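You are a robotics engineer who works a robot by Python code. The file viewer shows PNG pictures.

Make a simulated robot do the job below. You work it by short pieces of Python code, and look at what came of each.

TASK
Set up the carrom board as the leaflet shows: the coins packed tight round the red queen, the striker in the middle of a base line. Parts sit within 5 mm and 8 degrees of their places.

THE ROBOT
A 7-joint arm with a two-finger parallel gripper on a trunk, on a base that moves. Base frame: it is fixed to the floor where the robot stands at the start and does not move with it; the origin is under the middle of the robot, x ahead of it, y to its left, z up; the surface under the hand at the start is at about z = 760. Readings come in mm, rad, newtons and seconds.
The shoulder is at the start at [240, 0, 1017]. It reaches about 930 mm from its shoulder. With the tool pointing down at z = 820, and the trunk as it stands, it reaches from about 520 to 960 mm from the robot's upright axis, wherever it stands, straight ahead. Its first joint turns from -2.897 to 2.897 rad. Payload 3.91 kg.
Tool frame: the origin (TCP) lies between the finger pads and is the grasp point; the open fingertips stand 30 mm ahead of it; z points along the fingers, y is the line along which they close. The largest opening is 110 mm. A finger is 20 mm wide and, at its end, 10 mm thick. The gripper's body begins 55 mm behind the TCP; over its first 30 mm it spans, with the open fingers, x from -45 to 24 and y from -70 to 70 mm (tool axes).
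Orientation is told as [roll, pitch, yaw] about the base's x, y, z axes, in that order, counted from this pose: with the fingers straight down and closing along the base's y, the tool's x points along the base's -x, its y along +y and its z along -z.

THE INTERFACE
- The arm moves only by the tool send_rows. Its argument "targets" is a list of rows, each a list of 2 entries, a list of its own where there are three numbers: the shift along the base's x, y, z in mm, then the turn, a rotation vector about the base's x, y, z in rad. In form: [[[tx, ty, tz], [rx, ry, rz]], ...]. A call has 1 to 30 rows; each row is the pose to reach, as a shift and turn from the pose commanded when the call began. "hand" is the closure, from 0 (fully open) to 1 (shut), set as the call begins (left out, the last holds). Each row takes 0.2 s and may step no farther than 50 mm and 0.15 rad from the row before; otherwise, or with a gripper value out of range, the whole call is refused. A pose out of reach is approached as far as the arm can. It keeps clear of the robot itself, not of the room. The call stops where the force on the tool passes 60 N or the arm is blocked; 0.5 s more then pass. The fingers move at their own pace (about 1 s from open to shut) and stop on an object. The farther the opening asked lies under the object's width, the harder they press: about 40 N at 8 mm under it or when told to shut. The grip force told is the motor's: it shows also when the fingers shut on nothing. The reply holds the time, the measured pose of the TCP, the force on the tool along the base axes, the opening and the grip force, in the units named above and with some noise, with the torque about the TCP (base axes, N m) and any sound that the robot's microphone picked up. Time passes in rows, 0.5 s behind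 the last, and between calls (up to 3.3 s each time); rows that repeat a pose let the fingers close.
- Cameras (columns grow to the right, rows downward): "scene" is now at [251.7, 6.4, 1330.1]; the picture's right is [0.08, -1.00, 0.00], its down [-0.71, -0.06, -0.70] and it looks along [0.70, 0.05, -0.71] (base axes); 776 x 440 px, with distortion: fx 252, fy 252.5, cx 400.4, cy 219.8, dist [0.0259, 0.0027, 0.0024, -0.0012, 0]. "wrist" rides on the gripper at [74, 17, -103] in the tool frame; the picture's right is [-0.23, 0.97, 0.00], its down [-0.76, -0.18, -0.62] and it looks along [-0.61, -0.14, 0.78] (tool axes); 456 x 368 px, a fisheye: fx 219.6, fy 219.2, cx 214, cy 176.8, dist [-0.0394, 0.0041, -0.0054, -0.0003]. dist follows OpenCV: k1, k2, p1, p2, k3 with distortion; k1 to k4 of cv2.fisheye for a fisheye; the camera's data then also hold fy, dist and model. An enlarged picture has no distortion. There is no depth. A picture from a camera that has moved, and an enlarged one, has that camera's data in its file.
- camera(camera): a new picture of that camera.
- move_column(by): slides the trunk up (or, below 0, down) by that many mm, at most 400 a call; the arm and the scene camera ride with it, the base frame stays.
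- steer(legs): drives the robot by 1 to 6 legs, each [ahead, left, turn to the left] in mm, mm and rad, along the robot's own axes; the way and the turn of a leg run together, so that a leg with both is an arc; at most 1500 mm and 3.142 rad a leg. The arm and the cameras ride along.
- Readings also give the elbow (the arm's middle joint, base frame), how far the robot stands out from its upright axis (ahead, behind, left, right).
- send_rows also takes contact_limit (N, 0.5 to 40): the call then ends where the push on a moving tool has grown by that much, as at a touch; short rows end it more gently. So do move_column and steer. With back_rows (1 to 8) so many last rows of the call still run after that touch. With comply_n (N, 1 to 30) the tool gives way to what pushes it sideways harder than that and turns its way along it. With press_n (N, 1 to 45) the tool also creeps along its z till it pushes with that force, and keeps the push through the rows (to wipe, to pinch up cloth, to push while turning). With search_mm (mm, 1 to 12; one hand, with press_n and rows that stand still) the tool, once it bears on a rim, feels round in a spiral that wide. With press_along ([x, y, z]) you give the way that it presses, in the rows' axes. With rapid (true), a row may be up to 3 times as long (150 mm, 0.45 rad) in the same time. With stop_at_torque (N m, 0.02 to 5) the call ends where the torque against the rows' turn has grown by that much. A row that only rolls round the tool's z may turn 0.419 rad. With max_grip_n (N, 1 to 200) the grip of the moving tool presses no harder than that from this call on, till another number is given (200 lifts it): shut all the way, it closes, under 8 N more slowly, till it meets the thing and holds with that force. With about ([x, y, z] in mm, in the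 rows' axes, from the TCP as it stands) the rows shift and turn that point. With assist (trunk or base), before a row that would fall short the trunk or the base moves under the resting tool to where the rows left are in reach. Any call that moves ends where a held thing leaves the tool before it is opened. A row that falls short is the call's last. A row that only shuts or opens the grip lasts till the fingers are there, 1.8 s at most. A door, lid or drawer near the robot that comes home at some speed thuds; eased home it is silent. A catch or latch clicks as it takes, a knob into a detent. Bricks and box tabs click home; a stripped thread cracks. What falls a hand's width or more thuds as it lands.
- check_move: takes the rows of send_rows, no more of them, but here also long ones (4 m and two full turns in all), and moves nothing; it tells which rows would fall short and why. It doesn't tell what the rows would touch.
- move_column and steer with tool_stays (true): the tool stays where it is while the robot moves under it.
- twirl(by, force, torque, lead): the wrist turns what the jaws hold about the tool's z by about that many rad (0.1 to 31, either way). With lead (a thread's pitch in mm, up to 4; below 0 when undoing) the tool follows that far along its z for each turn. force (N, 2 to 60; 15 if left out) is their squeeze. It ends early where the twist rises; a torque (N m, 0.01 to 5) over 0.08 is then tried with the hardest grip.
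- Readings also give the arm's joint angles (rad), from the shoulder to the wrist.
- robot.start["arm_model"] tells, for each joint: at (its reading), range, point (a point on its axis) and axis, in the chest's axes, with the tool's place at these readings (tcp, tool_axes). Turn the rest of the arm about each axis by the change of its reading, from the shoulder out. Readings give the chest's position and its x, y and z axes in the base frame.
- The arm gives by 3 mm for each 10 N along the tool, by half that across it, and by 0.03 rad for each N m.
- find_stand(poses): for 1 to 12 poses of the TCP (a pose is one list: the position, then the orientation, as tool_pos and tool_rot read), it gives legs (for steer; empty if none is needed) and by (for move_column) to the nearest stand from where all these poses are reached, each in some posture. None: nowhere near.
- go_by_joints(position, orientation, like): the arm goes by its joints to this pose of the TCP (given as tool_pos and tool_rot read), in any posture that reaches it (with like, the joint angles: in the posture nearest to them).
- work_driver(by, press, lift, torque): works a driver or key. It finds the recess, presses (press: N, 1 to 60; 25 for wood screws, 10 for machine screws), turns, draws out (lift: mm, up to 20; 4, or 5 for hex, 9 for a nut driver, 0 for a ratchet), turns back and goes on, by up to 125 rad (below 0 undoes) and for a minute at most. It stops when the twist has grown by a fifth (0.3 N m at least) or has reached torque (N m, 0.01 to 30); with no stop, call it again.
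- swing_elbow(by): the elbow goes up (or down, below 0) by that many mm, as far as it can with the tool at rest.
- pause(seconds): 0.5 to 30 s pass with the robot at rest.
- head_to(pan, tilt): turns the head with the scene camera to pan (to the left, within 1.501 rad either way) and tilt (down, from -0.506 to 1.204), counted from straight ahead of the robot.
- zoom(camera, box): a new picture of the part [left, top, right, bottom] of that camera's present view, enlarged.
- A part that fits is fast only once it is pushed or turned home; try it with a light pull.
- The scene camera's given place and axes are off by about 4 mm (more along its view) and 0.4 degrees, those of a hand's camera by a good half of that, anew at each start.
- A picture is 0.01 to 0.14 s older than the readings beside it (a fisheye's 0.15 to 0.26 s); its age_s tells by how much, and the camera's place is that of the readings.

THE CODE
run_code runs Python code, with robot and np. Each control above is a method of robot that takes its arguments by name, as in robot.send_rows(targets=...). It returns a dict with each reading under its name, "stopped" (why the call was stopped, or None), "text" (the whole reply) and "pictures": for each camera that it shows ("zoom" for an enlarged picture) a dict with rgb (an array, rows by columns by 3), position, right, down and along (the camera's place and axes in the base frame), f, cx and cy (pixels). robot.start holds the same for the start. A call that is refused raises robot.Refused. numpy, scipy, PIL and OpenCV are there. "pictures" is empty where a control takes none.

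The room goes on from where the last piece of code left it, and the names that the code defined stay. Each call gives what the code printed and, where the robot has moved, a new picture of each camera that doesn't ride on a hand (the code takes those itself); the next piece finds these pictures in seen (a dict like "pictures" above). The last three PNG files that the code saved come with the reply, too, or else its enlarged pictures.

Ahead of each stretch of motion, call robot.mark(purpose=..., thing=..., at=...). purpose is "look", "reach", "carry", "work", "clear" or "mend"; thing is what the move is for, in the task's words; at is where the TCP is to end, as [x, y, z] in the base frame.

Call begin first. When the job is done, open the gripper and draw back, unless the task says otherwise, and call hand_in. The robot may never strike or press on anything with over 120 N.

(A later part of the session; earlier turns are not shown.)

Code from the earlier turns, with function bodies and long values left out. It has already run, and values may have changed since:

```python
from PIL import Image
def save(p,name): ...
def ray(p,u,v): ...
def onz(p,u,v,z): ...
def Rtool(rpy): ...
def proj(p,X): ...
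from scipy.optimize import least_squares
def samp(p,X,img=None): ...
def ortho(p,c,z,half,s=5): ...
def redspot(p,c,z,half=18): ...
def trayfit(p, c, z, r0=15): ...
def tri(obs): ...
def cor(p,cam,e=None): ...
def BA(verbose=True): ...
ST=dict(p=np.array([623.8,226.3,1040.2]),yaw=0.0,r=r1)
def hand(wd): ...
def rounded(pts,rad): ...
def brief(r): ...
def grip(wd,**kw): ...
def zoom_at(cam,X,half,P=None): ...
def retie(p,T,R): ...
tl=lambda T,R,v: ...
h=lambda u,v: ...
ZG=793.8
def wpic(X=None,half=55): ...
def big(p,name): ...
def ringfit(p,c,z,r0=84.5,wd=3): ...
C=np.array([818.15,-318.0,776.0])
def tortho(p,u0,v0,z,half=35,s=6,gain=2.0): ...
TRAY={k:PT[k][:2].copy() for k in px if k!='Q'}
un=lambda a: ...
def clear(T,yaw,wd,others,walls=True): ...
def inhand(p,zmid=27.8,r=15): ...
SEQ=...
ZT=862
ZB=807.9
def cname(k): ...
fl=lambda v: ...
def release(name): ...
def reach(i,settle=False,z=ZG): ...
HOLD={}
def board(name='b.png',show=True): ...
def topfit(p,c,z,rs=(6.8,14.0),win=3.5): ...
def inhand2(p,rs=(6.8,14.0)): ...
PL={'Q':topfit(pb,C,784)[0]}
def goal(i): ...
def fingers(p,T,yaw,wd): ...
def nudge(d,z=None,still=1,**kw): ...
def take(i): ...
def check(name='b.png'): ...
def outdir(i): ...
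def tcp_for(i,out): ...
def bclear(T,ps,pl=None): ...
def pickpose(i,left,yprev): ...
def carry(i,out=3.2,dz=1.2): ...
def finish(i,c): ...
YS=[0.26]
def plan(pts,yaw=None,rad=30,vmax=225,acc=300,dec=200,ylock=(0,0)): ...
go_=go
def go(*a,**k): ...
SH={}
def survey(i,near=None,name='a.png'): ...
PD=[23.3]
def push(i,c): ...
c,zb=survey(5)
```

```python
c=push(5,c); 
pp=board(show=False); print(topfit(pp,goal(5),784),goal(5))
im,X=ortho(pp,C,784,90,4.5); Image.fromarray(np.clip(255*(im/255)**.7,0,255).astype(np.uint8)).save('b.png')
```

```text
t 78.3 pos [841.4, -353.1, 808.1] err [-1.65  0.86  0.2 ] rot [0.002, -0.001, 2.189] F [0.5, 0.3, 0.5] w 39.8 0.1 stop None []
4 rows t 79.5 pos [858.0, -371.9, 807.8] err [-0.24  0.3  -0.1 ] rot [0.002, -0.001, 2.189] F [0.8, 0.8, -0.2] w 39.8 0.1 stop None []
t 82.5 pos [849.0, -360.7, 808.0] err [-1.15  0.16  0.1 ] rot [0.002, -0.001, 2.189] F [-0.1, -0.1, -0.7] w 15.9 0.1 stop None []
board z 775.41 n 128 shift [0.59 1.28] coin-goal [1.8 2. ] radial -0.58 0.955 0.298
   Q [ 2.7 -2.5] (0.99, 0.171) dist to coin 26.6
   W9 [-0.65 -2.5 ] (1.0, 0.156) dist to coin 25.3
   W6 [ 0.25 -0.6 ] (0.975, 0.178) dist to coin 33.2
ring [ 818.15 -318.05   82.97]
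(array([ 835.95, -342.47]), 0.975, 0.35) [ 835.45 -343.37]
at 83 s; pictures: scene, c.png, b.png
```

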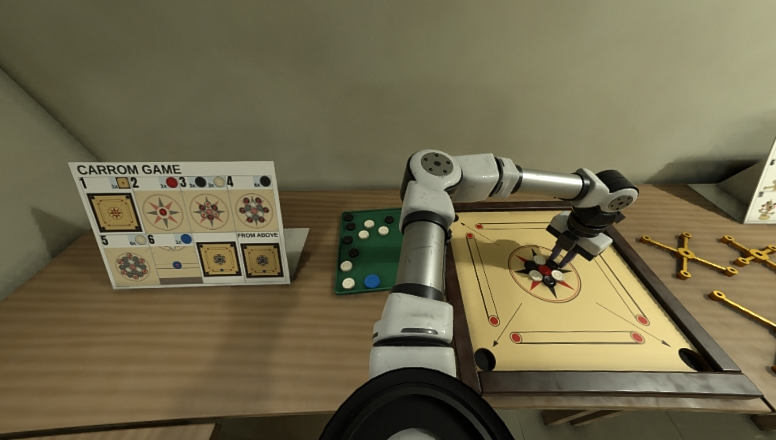

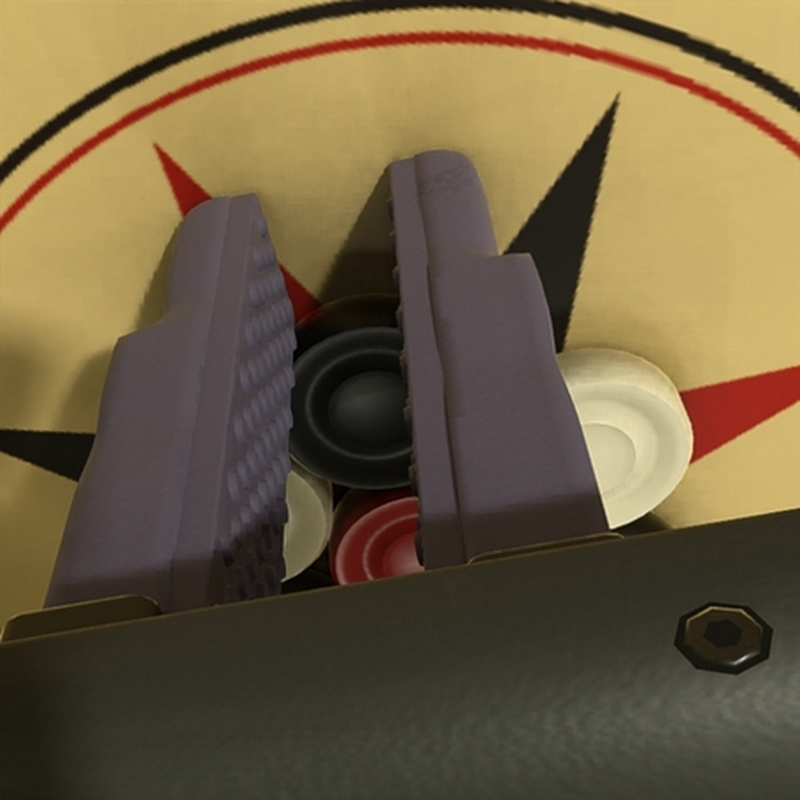

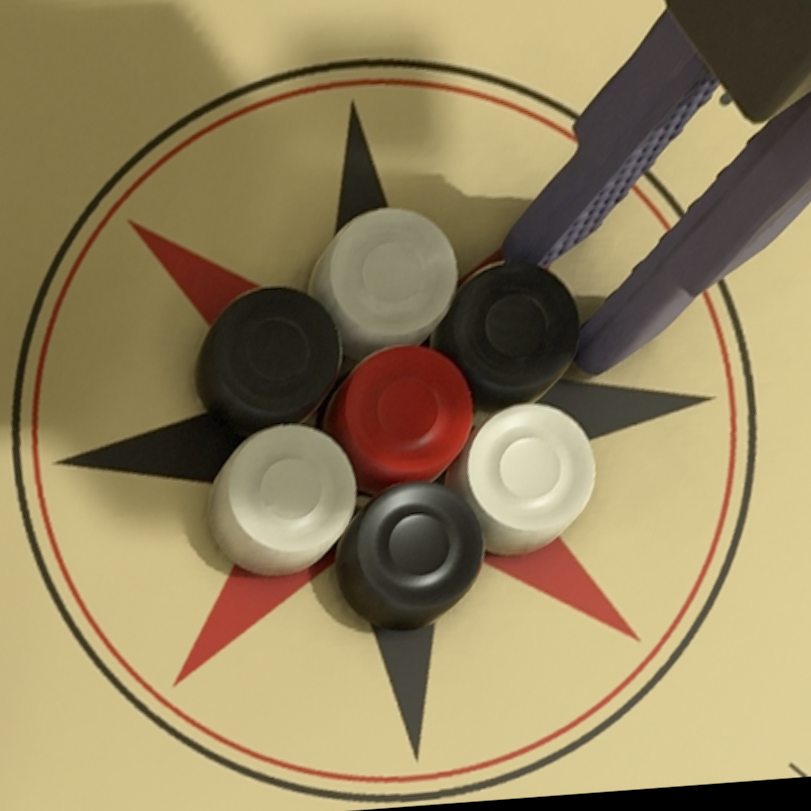

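```python
PL['K5']=goal(5)
def reach(i,settle=False,z=ZG,back=None,pose=None):
    k=SEQ[i][0]; T,y=pickpose(i,TRAY,ST['yaw'])[:2] if pose is None else pose; p=ST['p'][:2]
    robot.mark(purpose='reach',thing=cname(k),at=fl([T[0],T[1],ZG]))
    if back is not None: p=p+10*back
    r=go([[p[0],p[1],ZT],[T[0],T[1],ZT],[T[0],T[1],z]],yaw=y,wd=40,rad=[(40,130),(130,42)],ylock=(20,45),dec=160,settle=settle)
    assert r['contact_force'][2]<4
    return r
reach(6,back=outdir(5)); take(6); big(HOLD['pic'],'a.png'); check()
```

```text
pick K3 (array([893.47, 202.63]), np.float64(113.0), np.float64(0.0), np.float64(5.0)) aim offset 2.7
20 rows t 86.8 pos [892.9, 203.3, 794.0] err [-0.57  0.67  0.2 ] rot [0.0, 0.0, 1.976] F [0.7, -1.1, 0.2] w 39.8 0.1 stop None []
t 88.0 pos [892.7, 203.7, 794.3] err [-0.77  1.07  0.5 ] rot [0.0, 0.0, 1.976] F [0.6, 1.3, 0.0] w 29.2 15.6 stop None []
in hand [ 2.32 -0.17] 0.98 0.41 (np.float64(3.3500000000005024), np.float64(31.500000000000448))
ring [ 818.16 -318.1    82.98]
Q off place [-0.6  -0.45] moved [0.05 0.05] (1.01, 0.416)
W9 off place [-1.17 -0.07] moved [0.1 0.4] (1.005, 0.391)
K7 off place [-0.45  0.6 ] moved [ 0.   -0.25] (0.995, 0.407)
W5 off place [-0.75  0.35] moved [0. 0.] (1.0, 0.395)
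K6 off place [-0.45 -0.1 ] moved [0.05 0.15] (1.0, 0.416)
W6 off place [-1.15  0.25] moved [0.05 0.05] (1.005, 0.379)
K5 off place [0.25 0.55] moved [0.85 0.85] (1.025, 0.42)
at 88 s; pictures: scene, a.png, b.png
```

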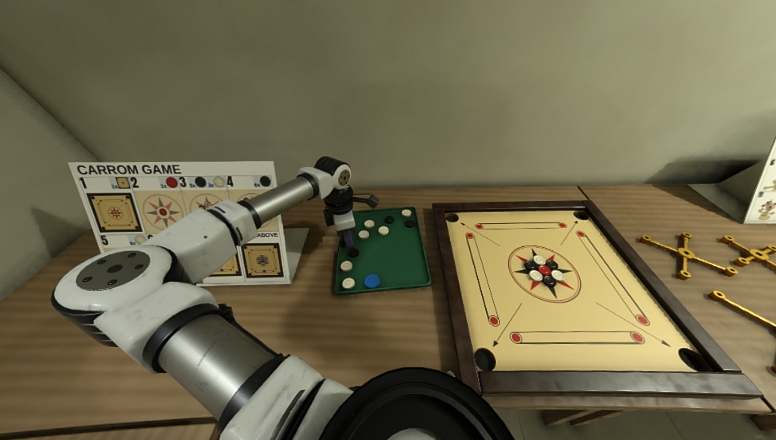

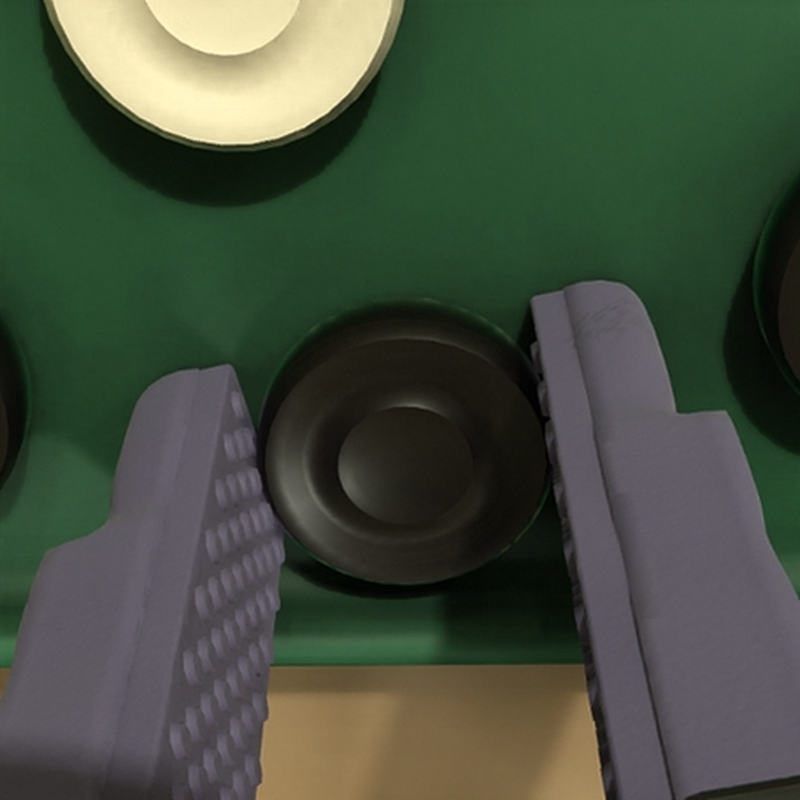

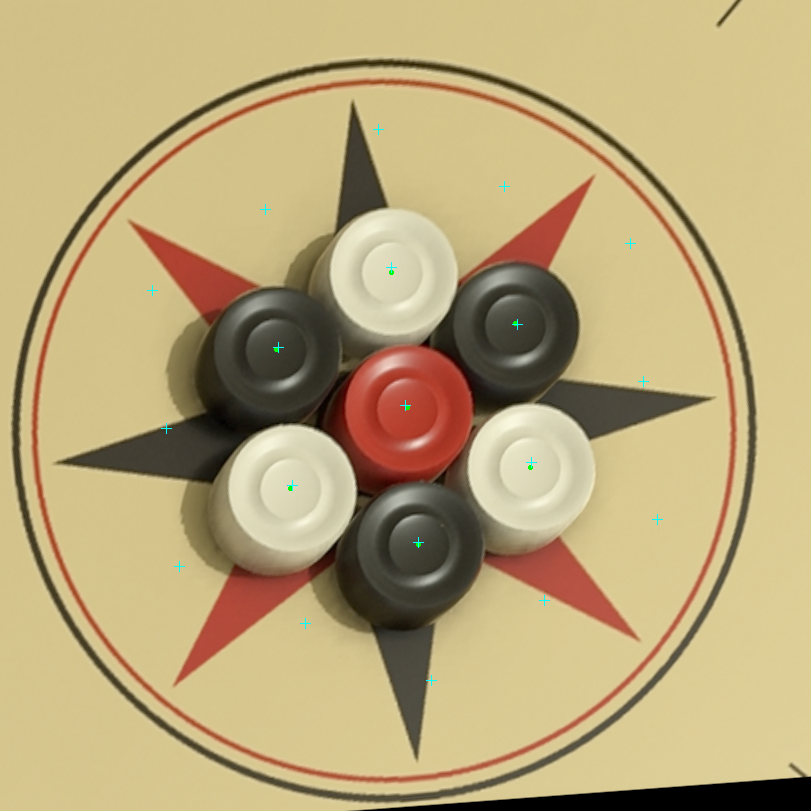

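```python
CC=C[:2]+[-0.5,0.0]
def cycle(i,nxt=True):
    carry(i); c,zb=survey(i); assert SH['n']>70 and np.linalg.norm(SH['sh'])<3.5 and SH['sc']>0.28
    finish(i,c)
    if nxt: reach(i+1); take(i+1); big(HOLD['pic'],'c.png'); check()
cycle(6)
```

```text
finger room 6.729381759714819
20 rows t 92.2 pos [869.4, -341.7, 808.3] err [-0.85  0.42 -0.8 ] rot [-0.004, -0.001, 2.714] F [-0.4, 0.3, 0.2] w 29.2 15.6 stop None []
board z 773.91 n 125 shift [0.87 0.92] coin-goal [ 1.26 -1.84] radial 1.91 0.99 0.399
   W9 [ 0.55 -0.75] (0.985, 0.355) dist to coin 32.4
   K5 [ 0.2  -0.25] (0.965, 0.237) dist to coin 31.0
t 92.7 pos [868.1, -339.3, 808.7] err [-0.52  0.82  0.8 ] rot [-0.002, 0.001, 2.714] F [-0.8, -0.6, 0.2] w 29.2 15.4 stop None []
t 93.5 pos [868.1, -339.2, 808.7] err [-0.52  0.92  0.8 ] rot [-0.002, -0.001, 2.714] F [-0.3, -1.4, -0.3] w 40.1 0.1 stop None []
pick K4 (array([844.83, 179.5 ]), np.float64(155.5), np.float64(0.0), np.float64(5.0)) aim offset -2.7
19 rows t 97.6 pos [843.3, 178.9, 794.5] err [-1.53 -0.6   0.7 ] rot [-0.002, 0.001, 2.714] F [-0.5, -1.4, 1.5] w 40.1 0.4 stop None []
t 98.8 pos [843.3, 178.8, 794.7] err [-1.53 -0.7   0.9 ] rot [-0.001, 0.0, 2.714] F [1.6, -0.3, 2.9] w 28.8 15.4 stop None []
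in hand [-3.41 -0.12] 0.985 0.393 (np.float64(-2.1999999999995765), np.float64(31.00000000000044))
ring [ 818.23 -318.12   82.98]
Q off place [-0.85 -0.55] moved [-0.25 -0.1 ] (0.985, 0.415)
W9 off place [-1.22 -0.02] moved [-0.05  0.05] (1.0, 0.396)
K7 off place [-0.45  0.5 ] moved [ 0.  -0.1] (1.0, 0.413)
W5 off place [-0.75  0.35] moved [0. 0.] (1.005, 0.393)
K6 off place [-0.4 -0.2] moved [ 0.05 -0.1 ] (1.005, 0.416)
W6 off place [-1.1  0.2] moved [ 0.05 -0.05] (1.005, 0.379)
K5 off place [-0.1   0.55] moved [-0.35  0.  ] (0.995, 0.418)
K3 off place [-0.7   1.25] moved [-0.2   1.25] (1.005, 0.419)
at 99 s; pictures: scene, a.png, c.png, b.png
```

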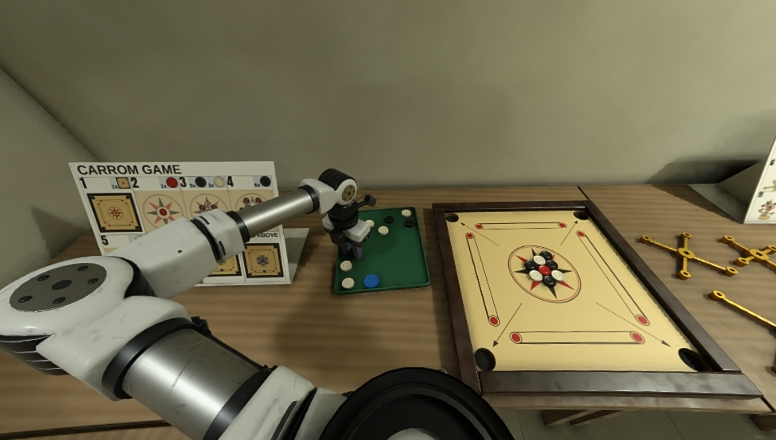

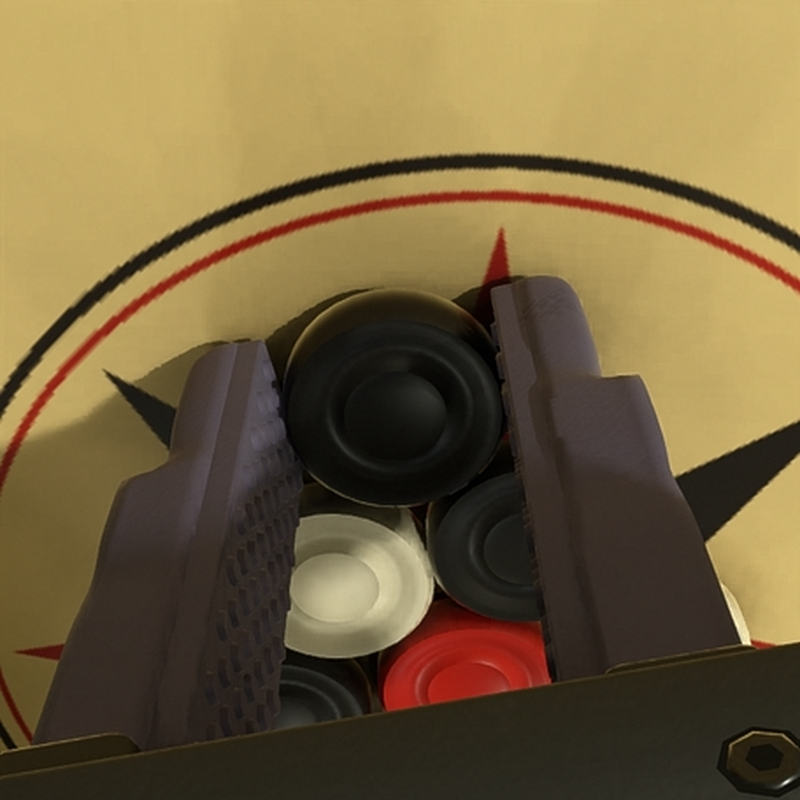

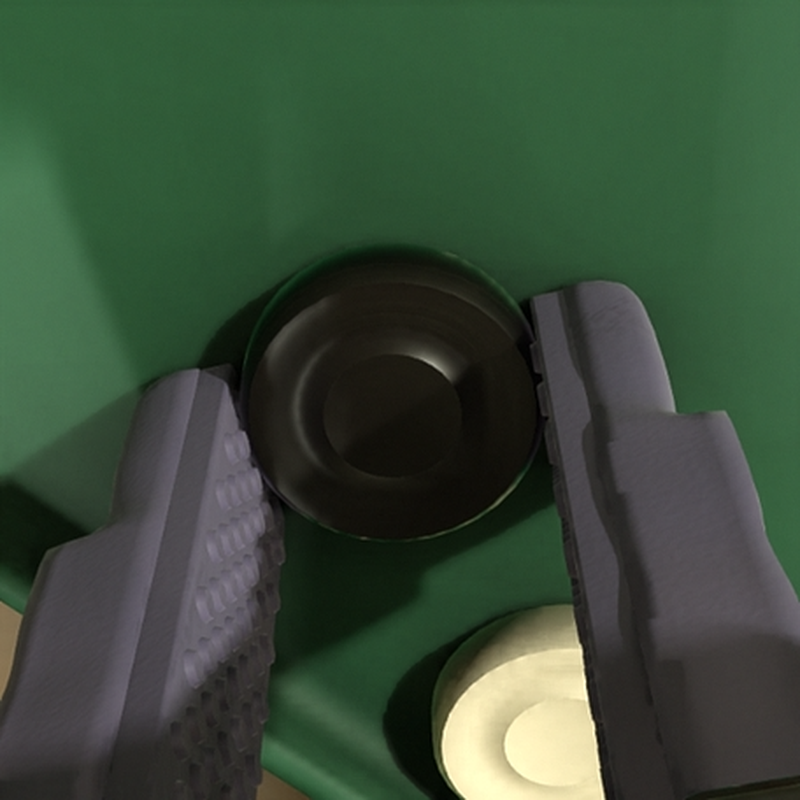

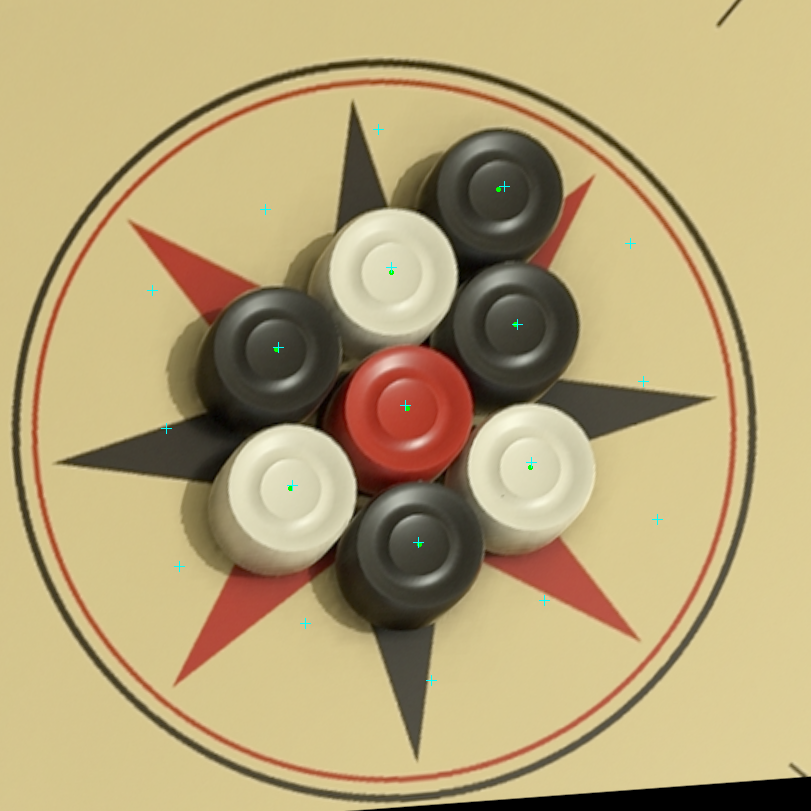

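```python
FB=0.5; BIAS=np.array([0.9,0.4])
pickpose_=pickpose
def pickpose(i,left,yprev):
    T,y,b,cl=pickpose_(i,left,yprev); return T+BIAS,y,b,cl
def carry(i,out=3.2,dz=1.2):
    k,al,rr,ps=SEQ[i]; T1=tcp_for(i,out); cl=bclear(T1,ps); print('finger room',cl); assert cl>2.8
    T1=T1+FB*un(ps)+BIAS; p=ST['p']; Tm=T1-out*outdir(i) if out<5 else T1
    robot.mark(purpose='carry',thing=cname(k),at=fl([Tm[0],Tm[1],ZB]))
    r=go([[p[0],p[1],ZT],[T1[0],T1[1],ZT],[T1[0],T1[1],ZB+dz]],yaw=ps,rad=[(40,130),(130,36)],ylock=(25,35),dec=160,settle=True)
    assert r['contact_force'][2]<4 and r['grip_width']>28
    return r
def hoverlook(k,others,name='c.png'):
    # apparent shift of the tray's coins, height fitted from their spacing
    out={}
    for kk in [k]+others:
        p=cor(wpic(X=np.r_[TRAY[kk],768],half=35),'wrist'); t=topfit(p,TRAY[kk],770,win=4); out[kk]=t; print(kk,t[0]-TRAY[kk],t[1:])
    cam=p['position']; good=[kk for kk in out if out[kk][2]>0.27]
    def res(q): return np.r_[np.concatenate([cam[:2]+(out[kk][0]-cam[:2])*(1+q[2]/(cam[2]-770))-TRAY[kk]-q[:2] for kk in good])/0.25,(q[2]-2)/1.0]
    q=least_squares(res,np.zeros(3)).x; print('shift, dz',q,good)
    big(wpic(X=np.r_[TRAY[k],770],half=70),name); return q
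cycle(7,nxt=False); pp8=pickpose(8,TRAY,ST['yaw']); reach(8,settle=True,z=807,pose=pp8[:2]); q=hoverlook('K9',['W4','K8','W3']); check()
```

```text
finger room 7.898361186844305
19 rows t 102.9 pos [762.2, -292.7, 809.3] err [-1.28 -0.03  0.2 ] rot [-0.001, 0.0, 2.714] F [-0.2, 0.4, -0.4] w 28.8 15.9 stop None []
board z 775.81 n 109 shift [1.01 1.5 ] coin-goal [-3.43  0.47] radial 3.32 0.98 0.406
   W5 [ 0.2  -0.15] (0.99, 0.379) dist to coin 34.1
   K6 [ 0.15 -0.15] (0.99, 0.427) dist to coin 33.7
t 103.6 pos [766.3, -293.8, 809.1] err [-0.97 -0.49  1.2 ] rot [-0.001, 0.0, 2.714] F [0.7, 0.1, 0.5] w 28.8 15.6 stop None []
t 104.4 pos [766.3, -293.9, 809.1] err [-0.97 -0.59  1.2 ] rot [-0.001, 0.0, 2.714] F [0.3, 0.2, 0.2] w 39.8 0.0 stop None []
pick K9 (array([967.26,  31.14]), np.float64(98.0), np.float64(2.0), np.float64(3.0)) aim offset -2.7
17 rows t 107.9 pos [967.4, 31.4, 807.3] err [-0.76 -0.14  0.3 ] rot [0.002, 0.002, 1.711] F [0.1, -0.4, -0.9] w 39.8 0.0 stop None []
K9 [1.7  0.95] (0.97, 0.383)
W4 [0.75 1.15] (0.98, 0.311)
K8 [ 1.35 -0.15] (0.975, 0.342)
W3 [ 2.15 -3.15] (0.97, 0.091)
shift, dz [1.79 2.4  2.6 ] ['K9', 'W4', 'K8']
ring [ 818.19 -318.03   82.97]
Q off place [-0.6  -0.45] moved [0.25 0.1 ] (1.01, 0.419)
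W9 off place [-1.27 -0.12] moved [-0.05 -0.1 ] (0.99, 0.395)
K7 off place [-0.3  0.8] moved [0.15 0.3 ] (1.005, 0.412)
W5 off place [-0.7  0.4] moved [0.05 0.05] (1.0, 0.4)
K6 off place [-0.4 -0.2] moved [0. 0.] (1.0, 0.42)
W6 off place [-1.1   0.25] moved [0.   0.05] (1.005, 0.38)
K5 off place [0.05 0.45] moved [ 0.15 -0.1 ] (1.005, 0.417)
K3 off place [-0.85  1.2 ] moved [-0.15 -0.05] (1.0, 0.419)
K4 off place [-0.2  0.6] moved [0.3 0.6] (1.01, 0.412)
at 108 s; pictures: scene, a.png, c.png, b.png
```

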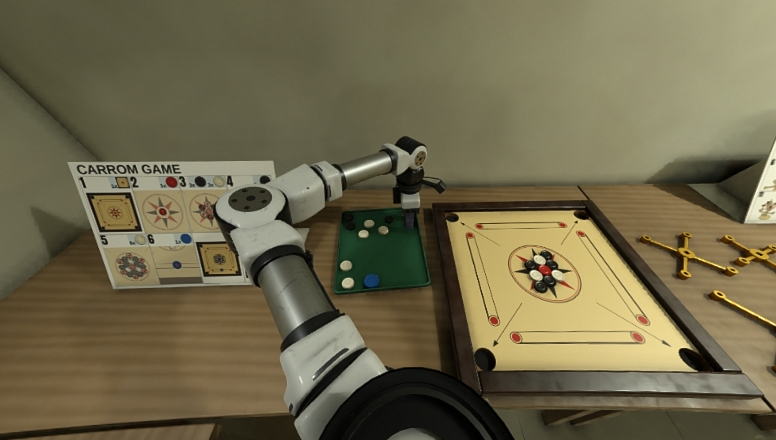

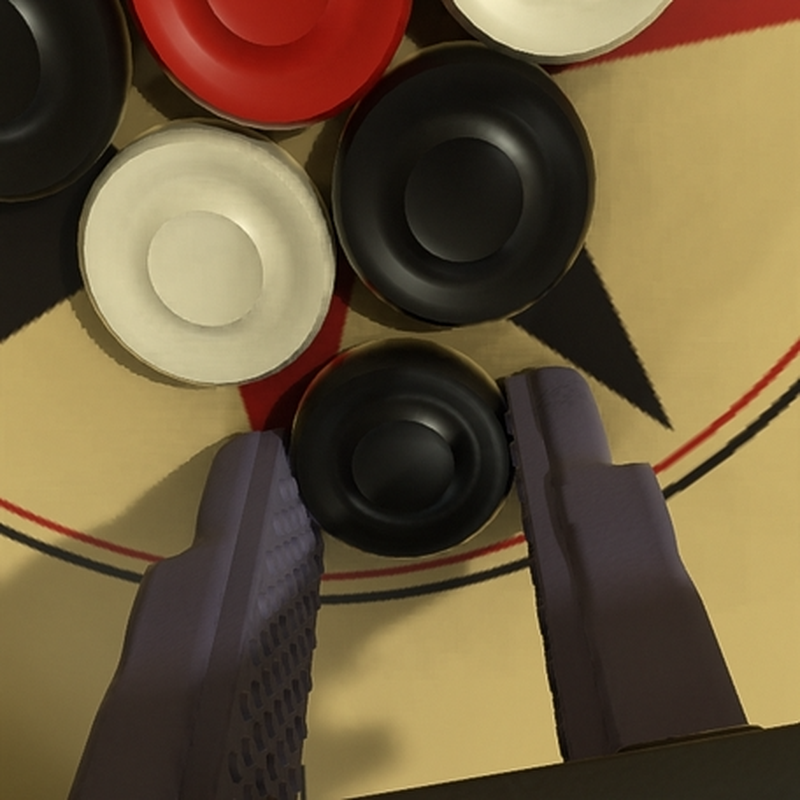

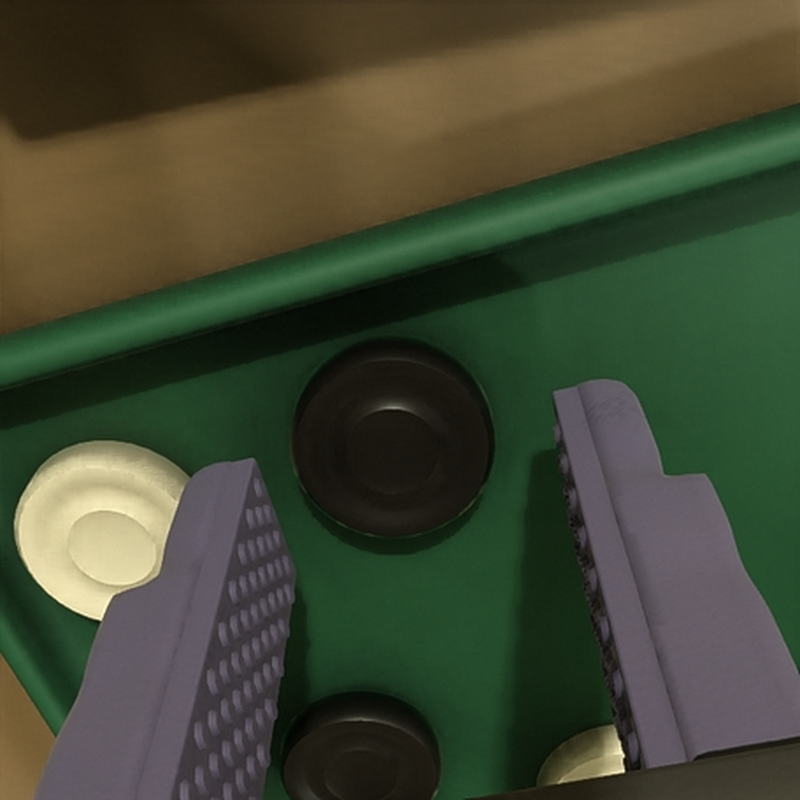

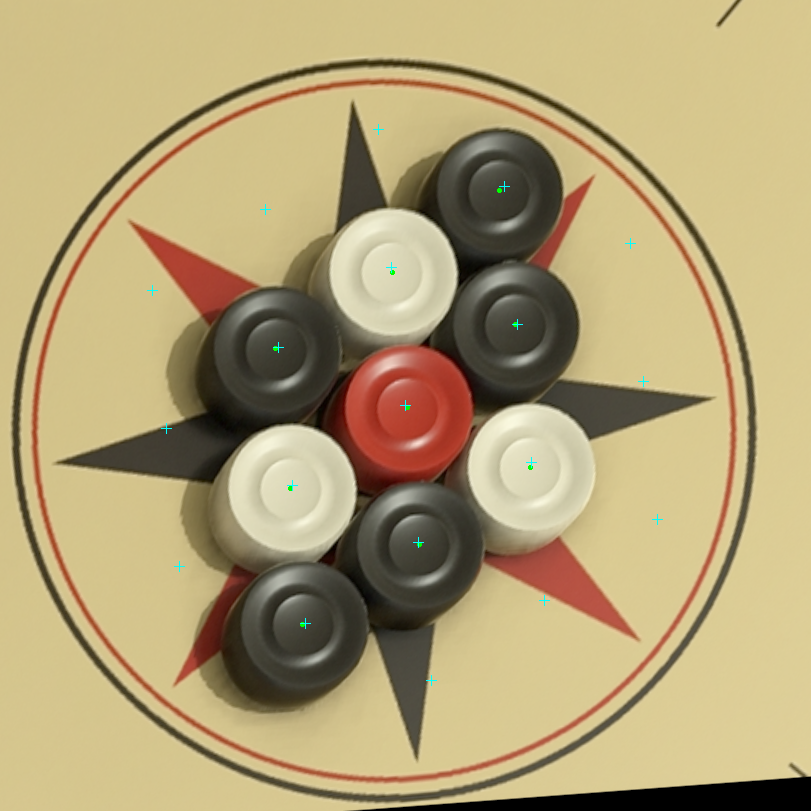

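```python
def descend(d,z=ZG,**k):
    p=ST['p']; T=p[:2]+d
    r=go([[T[0],T[1],p[2]-4],[T[0],T[1],z]],rad=3,vmax=50,acc=200,dec=100,**k); assert r['contact_force'][2]<4; return r
descend(np.array([0.9,1.2])); take(8); cycle(8,nxt=False)
pp=pickpose(9,TRAY,ST['yaw']); reach(9,settle=True,z=807,pose=pp[:2]); q=hoverlook('K2',['K1','W1','W2']); check()
```

```text
4 rows t 109.0 pos [967.6, 32.5, 793.4] err [-1.46 -0.24 -0.4 ] rot [0.002, 0.002, 1.711] F [0.2, -0.9, 1.9] w 39.8 0.2 stop None []
t 110.4 pos [967.6, 32.6, 793.6] err [-1.46 -0.14 -0.2 ] rot [0.002, 0.002, 1.711] F [1.3, 0.1, 0.4] w 28.6 15.1 stop None []
in hand [-2.48 -0.06] 0.98 0.386 (np.float64(-1.6999999999995694), np.float64(31.400000000000446))
finger room 6.570193121390123
16 rows t 113.9 pos [811.0, -257.5, 810.4] err [-1.76  0.85  1.3 ] rot [-0.003, 0.004, 1.673] F [0.4, -0.4, -0.1] w 28.6 15.3 stop None []
board z 774.72 n 112 shift [0.68 1.26] coin-goal [-0.19  2.61] radial 2.62 0.97 0.417
   K7 [ 0.4  -0.55] (0.985, 0.418) dist to coin 33.2
   W5 [ 0.45 -0.4 ] (1.0, 0.405) dist to coin 33.0
t 114.6 pos [812.5, -260.7, 808.9] err [-0.49  0.66  1.  ] rot [-0.003, 0.004, 1.673] F [0.6, 0.1, 0.8] w 28.6 15.3 stop None []
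t 115.6 pos [812.5, -260.8, 808.9] err [-0.49  0.56  1.  ] rot [-0.003, 0.004, 1.673] F [0.4, -0.1, -0.8] w 39.7 0.1 stop None []
pick K2 (array([944.63, 204.67]), np.float64(70.5), np.float64(0.5), np.float64(4.5)) aim offset 2.7
19 rows t 119.5 pos [945.5, 204.9, 806.6] err [-0.03 -0.17 -0.4 ] rot [0.004, -0.001, 1.234] F [0.2, 0.8, -0.4] w 39.7 0.0 stop None []
K2 [-0.45  1.15] (0.965, 0.396)
K1 [-1.3   1.05] (0.955, 0.263)
W1 [-0.55  2.35] (0.985, 0.402)
W2 [0.2  2.25] (0.975, 0.409)
shift, dz [0.35 2.49 2.65] ['K2', 'W1', 'W2']
ring [ 818.31 -318.1    82.98]
Q off place [-0.8  -0.35] moved [-0.2  0.1] (1.005, 0.419)
W9 off place [-1.22 -0.02] moved [0.05 0.1 ] (0.995, 0.397)
K7 off place [-0.4  0.7] moved [-0.1 -0.1] (1.0, 0.418)
W5 off place [-0.7  0.4] moved [0. 0.] (1.005, 0.399)
K6 off place [-0.5  -0.25] moved [-0.1  -0.05] (0.995, 0.418)
W6 off place [-1.1   0.25] moved [0. 0.] (1.0, 0.382)
K5 off place [0.   0.45] moved [-0.05  0.  ] (1.0, 0.416)
K3 off place [-0.8  1.2] moved [0.05 0.  ] (1.0, 0.419)
K4 off place [-0.25  0.55] moved [-0.05 -0.05] (1.005, 0.418)
K9 off place [-1.1  0.7] moved [-0.6  0.7] (1.01, 0.402)
at 120 s; pictures: scene, a.png, c.png, b.png
```

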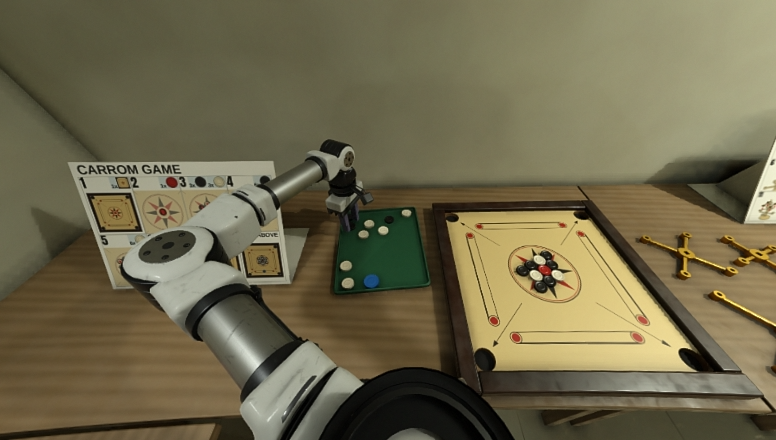

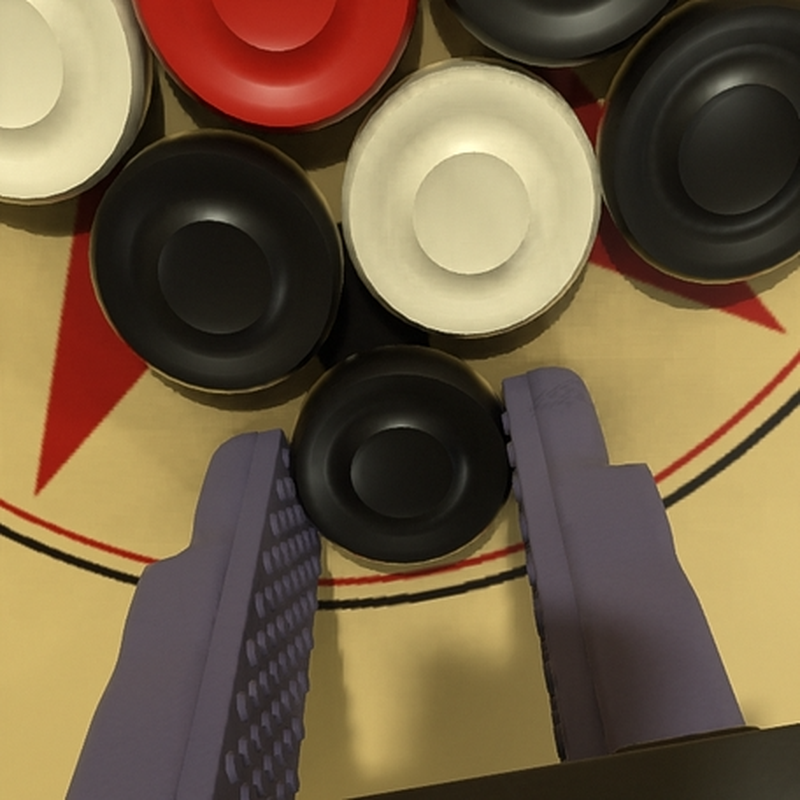

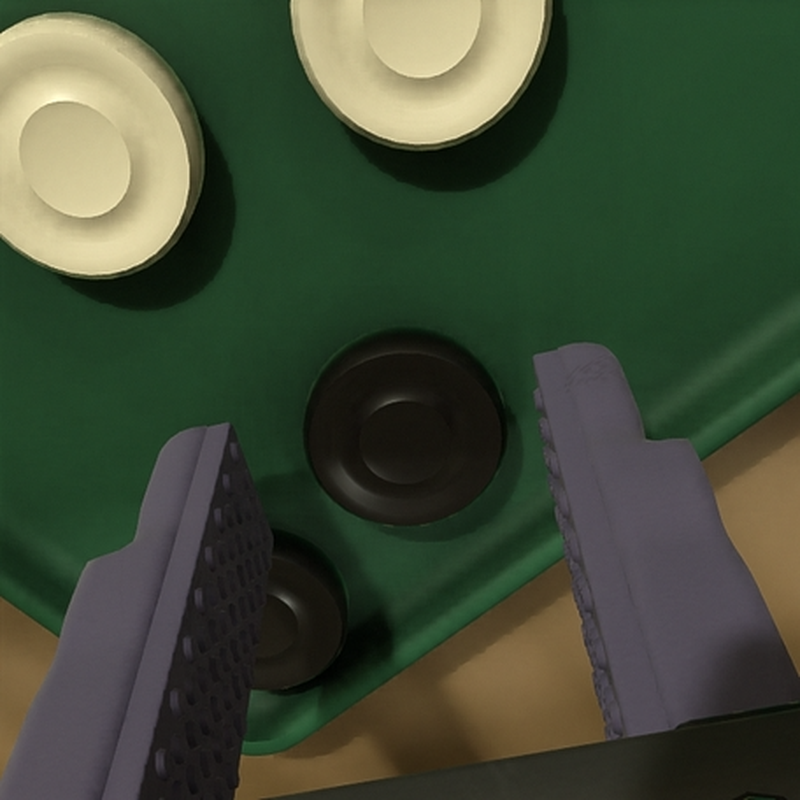

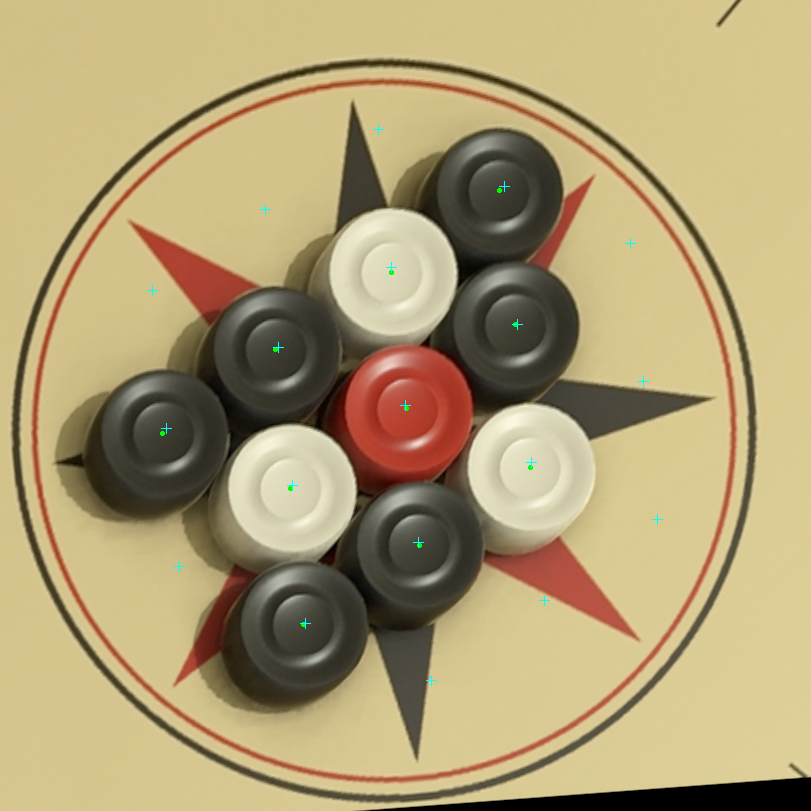

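```python
descend(np.array([-0.7,1.4])); take(9)
pk1=wpic(X=np.r_[TRAY['K1'],768],half=40); big(pk1,'k1.png')
cycle(9)
```

```text
4 rows t 120.7 pos [945.2, 206.5, 795.0] err [0.37 0.03 1.2 ] rot [0.006, -0.001, 1.234] F [-0.1, -0.4, 0.7] w 39.7 0.1 stop None []
t 122.0 pos [945.2, 206.3, 795.1] err [ 0.37 -0.17  1.3 ] rot [0.006, -0.002, 1.228] F [-0.3, 0.5, 0.3] w 28.6 15.1 stop None []
in hand [1.96 0.  ] 0.985 0.365 (np.float64(2.8500000000004952), np.float64(31.300000000000445))
finger room 7.132732638905303
22 rows t 126.6 pos [824.3, -374.6, 808.6] err [ 0.16  0.74 -0.5 ] rot [0.002, -0.003, 1.67] F [0.6, -0.4, -0.1] w 28.6 15.4 stop None []
board z 775.09 n 122 shift [0.1  1.84] coin-goal [ 1.12 -4.13] radial 4.22 0.98 0.404
   W6 [ 0.7  -0.65] (0.96, 0.202) dist to coin 34.5
   K5 [ 0.35 -0.3 ] (0.985, 0.356) dist to coin 34.6
t 127.3 pos [823.9, -370.5, 807.7] err [ 0.91  0.31 -0.2 ] rot [0.002, -0.003, 1.67] F [-0.9, 0.8, 0.4] w 28.6 15.3 stop None []
t 128.3 pos [823.7, -370.0, 807.7] err [ 0.71  0.81 -0.2 ] rot [0.002, -0.003, 1.67] F [0.0, -0.2, -0.9] w 39.7 0.1 stop None []
pick K8 (array([985.3 ,  94.19]), np.float64(35.5), np.float64(0.0), np.float64(5.0)) aim offset -2.7
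18 rows t 132.3 pos [984.4, 94.5, 793.2] err [-1.8  -0.09 -0.6 ] rot [-0.002, 0.004, 0.62] F [-0.4, 0.0, 0.6] w 39.7 0.0 stop None []
t 133.5 pos [984.2, 94.4, 793.3] err [-2.   -0.19 -0.5 ] rot [-0.002, 0.004, 0.62] F [0.6, 0.5, -0.2] w 28.8 15.0 stop None []
in hand [-2.   -0.05] 0.98 0.406 (np.float64(-1.0999999999995609), np.float64(31.00000000000044))
ring [ 818.18 -318.1    82.98]
Q off place [-0.9  -0.55] moved [-0.1 -0.2] (0.99, 0.419)
W9 off place [-1.22 -0.07] moved [ 0.   -0.05] (0.995, 0.395)
K7 off place [-0.35  0.65] moved [ 0.05 -0.05] (1.0, 0.414)
W5 off place [-0.7  0.4] moved [0. 0.] (1.0, 0.4)
K6 off place [-0.7  -0.15] moved [-0.2  0.1] (0.99, 0.418)
W6 off place [-1.45  0.7 ] moved [-0.35  0.45] (1.01, 0.386)
K5 off place [-0.15  0.5 ] moved [-0.15  0.05] (0.99, 0.414)
K3 off place [-0.85  1.25] moved [-0.05  0.05] (1.0, 0.421)
K4 off place [-0.25  0.4 ] moved [ 0.   -0.15] (1.015, 0.41)
K9 off place [-0.95  0.75] moved [0.15 0.05] (1.015, 0.395)
K2 off place [-1.2   1.35] moved [-0.7   1.35] (1.0, 0.417)
at 134 s; pictures: scene, a.png, c.png, b.png
```

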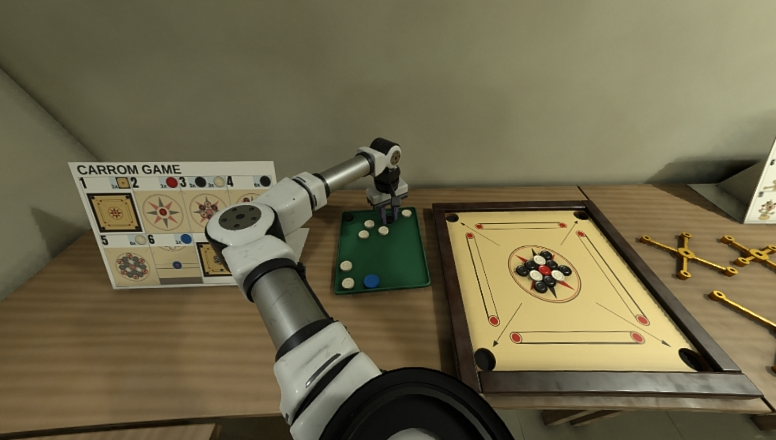

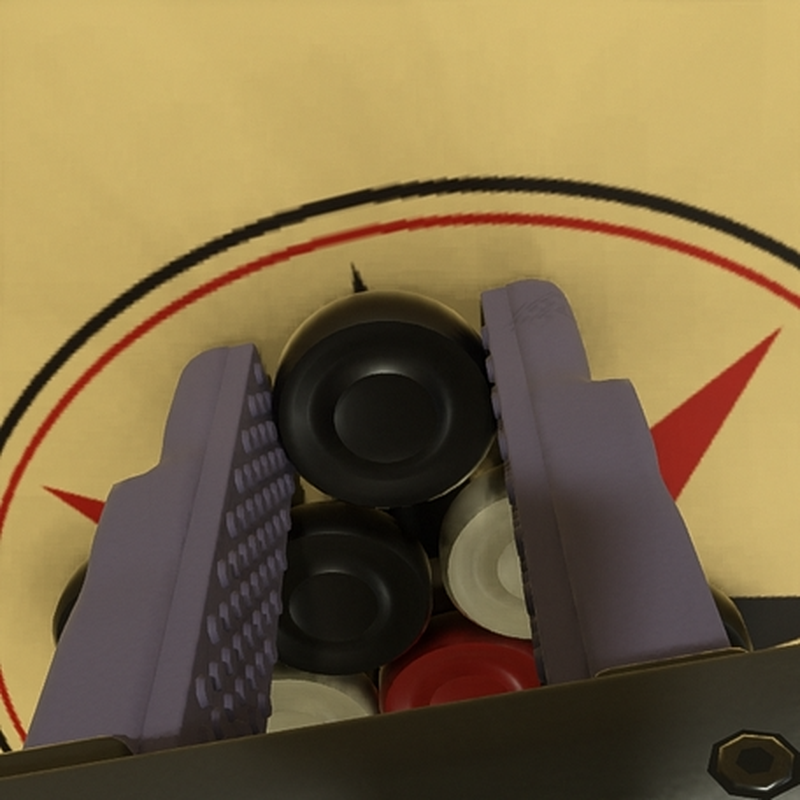

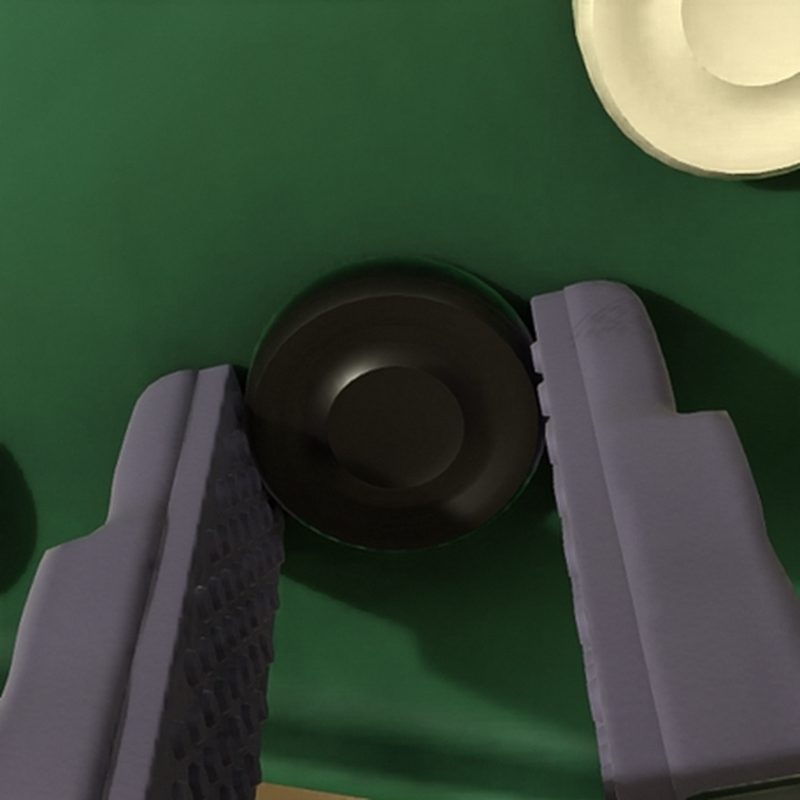

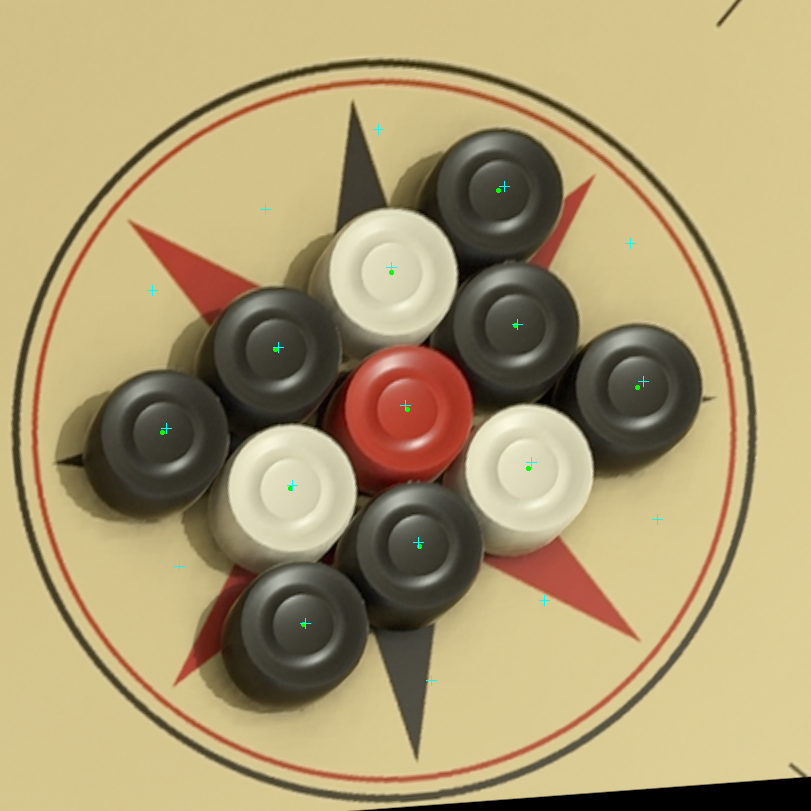

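```python
cycle(10,nxt=False)
yk=9.7; Tk=TRAY['K1']-25*un(yk+90)-1.0*un(yk)+np.array([1.2,1.0])
r=reach(11,settle=True,z=806,pose=(Tk,yk)); print(r['text'])
q=hoverlook('W1',['W2','W3']); big(wpic(X=np.r_[TRAY['K1'],770],half=55),'c.png'); check()
```

```text
finger room 6.38149588958828
17 rows t 137.1 pos [864.8, -283.9, 808.3] err [-1.78 -0.65 -0.8 ] rot [-0.001, 0.004, 0.621] F [0.0, 1.5, -0.4] w 28.8 15.5 stop None []
board z 774.75 n 113 shift [2.06 0.45] coin-goal [1.83 2.09] radial 2.70 0.985 0.395
   W9 [ 0.4  -0.35] (1.005, 0.401) dist to coin 34.0
   K7 [ 0.45 -0.3 ] (0.995, 0.43) dist to coin 32.2
t 137.8 pos [863.4, -285.9, 808.7] err [-1.02 -0.33  0.8 ] rot [-0.001, 0.004, 0.621] F [-0.8, -0.1, -0.6] w 28.8 15.6 stop None []
t 138.6 pos [863.5, -285.9, 808.7] err [-0.92 -0.33  0.8 ] rot [-0.001, 0.004, 0.621] F [-0.5, 0.2, 0.0] w 39.9 0.0 stop None []
19 rows t 142.6 pos [987.0, 197.3, 806.9] err [-1.61 -0.27  0.9 ] rot [0.005, -0.004, 0.169] F [-0.1, 1.0, 0.9] w 39.9 0.0 stop None []
t: 142.6
tool_pos: [987.0, 197.3, 806.9]
tool_rot: [0.005, -0.004, 0.169]
contact_force: [-0.1, 1.0, 0.9]
wrist_torque: [-0.01, -0.01, 0.03]
grip_width: 39.9
finger_force: 0.0
joint angles: [-1.018, 1.614, 1.642, 1.374, 1.518, 1.506, 2.62]
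elbow: [639.1, 288.2, 1033.4]
joints allow a turn about the tool's z of: [0.349, -5.585]
trunk travel left (down, up): [-533.0, 149.0]
robot x, y, heading: [178.8, -3.5, -0.0]
stands out: [856.0, 340.0, 353.0, 340.0]
chest position: [320.0, -0.4, 1019.2]
chest axes: [[1.0, 0.0, 0.0], [0.0, 1.0, 0.0], [0.0, 0.0, 1.0]]
head pan, tilt: [0.079, 0.791]
W1 [0.65 1.15] (1.0, 0.416)
W2 [1.1  1.05] (1.0, 0.418)
W3 [0.9  1.55] (0.985, 0.414)
shift, dz [1.1  0.58 1.51] ['W1', 'W2', 'W3']
ring [ 818.14 -318.05   82.96]
Q off place [-0.7 -0.5] moved [0.2  0.05] (1.005, 0.415)
W9 off place [-1.22 -0.02] moved [0.   0.05] (0.995, 0.394)
K7 off place [-0.45  0.7 ] moved [-0.1   0.05] (1.0, 0.406)
W5 off place [-0.7   0.35] moved [ 0.   -0.05] (1.0, 0.399)
K6 off place [-0.7  -0.25] moved [ 0.  -0.1] (0.99, 0.421)
W6 off place [-1.4  0.7] moved [0.05 0.  ] (1.005, 0.383)
K5 off place [-0.05  0.55] moved [0.1  0.05] (1.0, 0.416)
K3 off place [-0.75  1.15] moved [ 0.1 -0.1] (1.005, 0.419)
K4 off place [-0.25  0.4 ] moved [0. 0.] (1.015, 0.409)
K9 off place [-1.2  0.6] moved [-0.25 -0.15] (1.005, 0.399)
K2 off place [-1.15  1.35] moved [0.05 0.  ] (1.0, 0.418)
K8 off place [0.1 0. ] moved [0.6 0. ] (1.01, 0.416)
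at 143 s; pictures: scene, a.png, c.png, b.png
```

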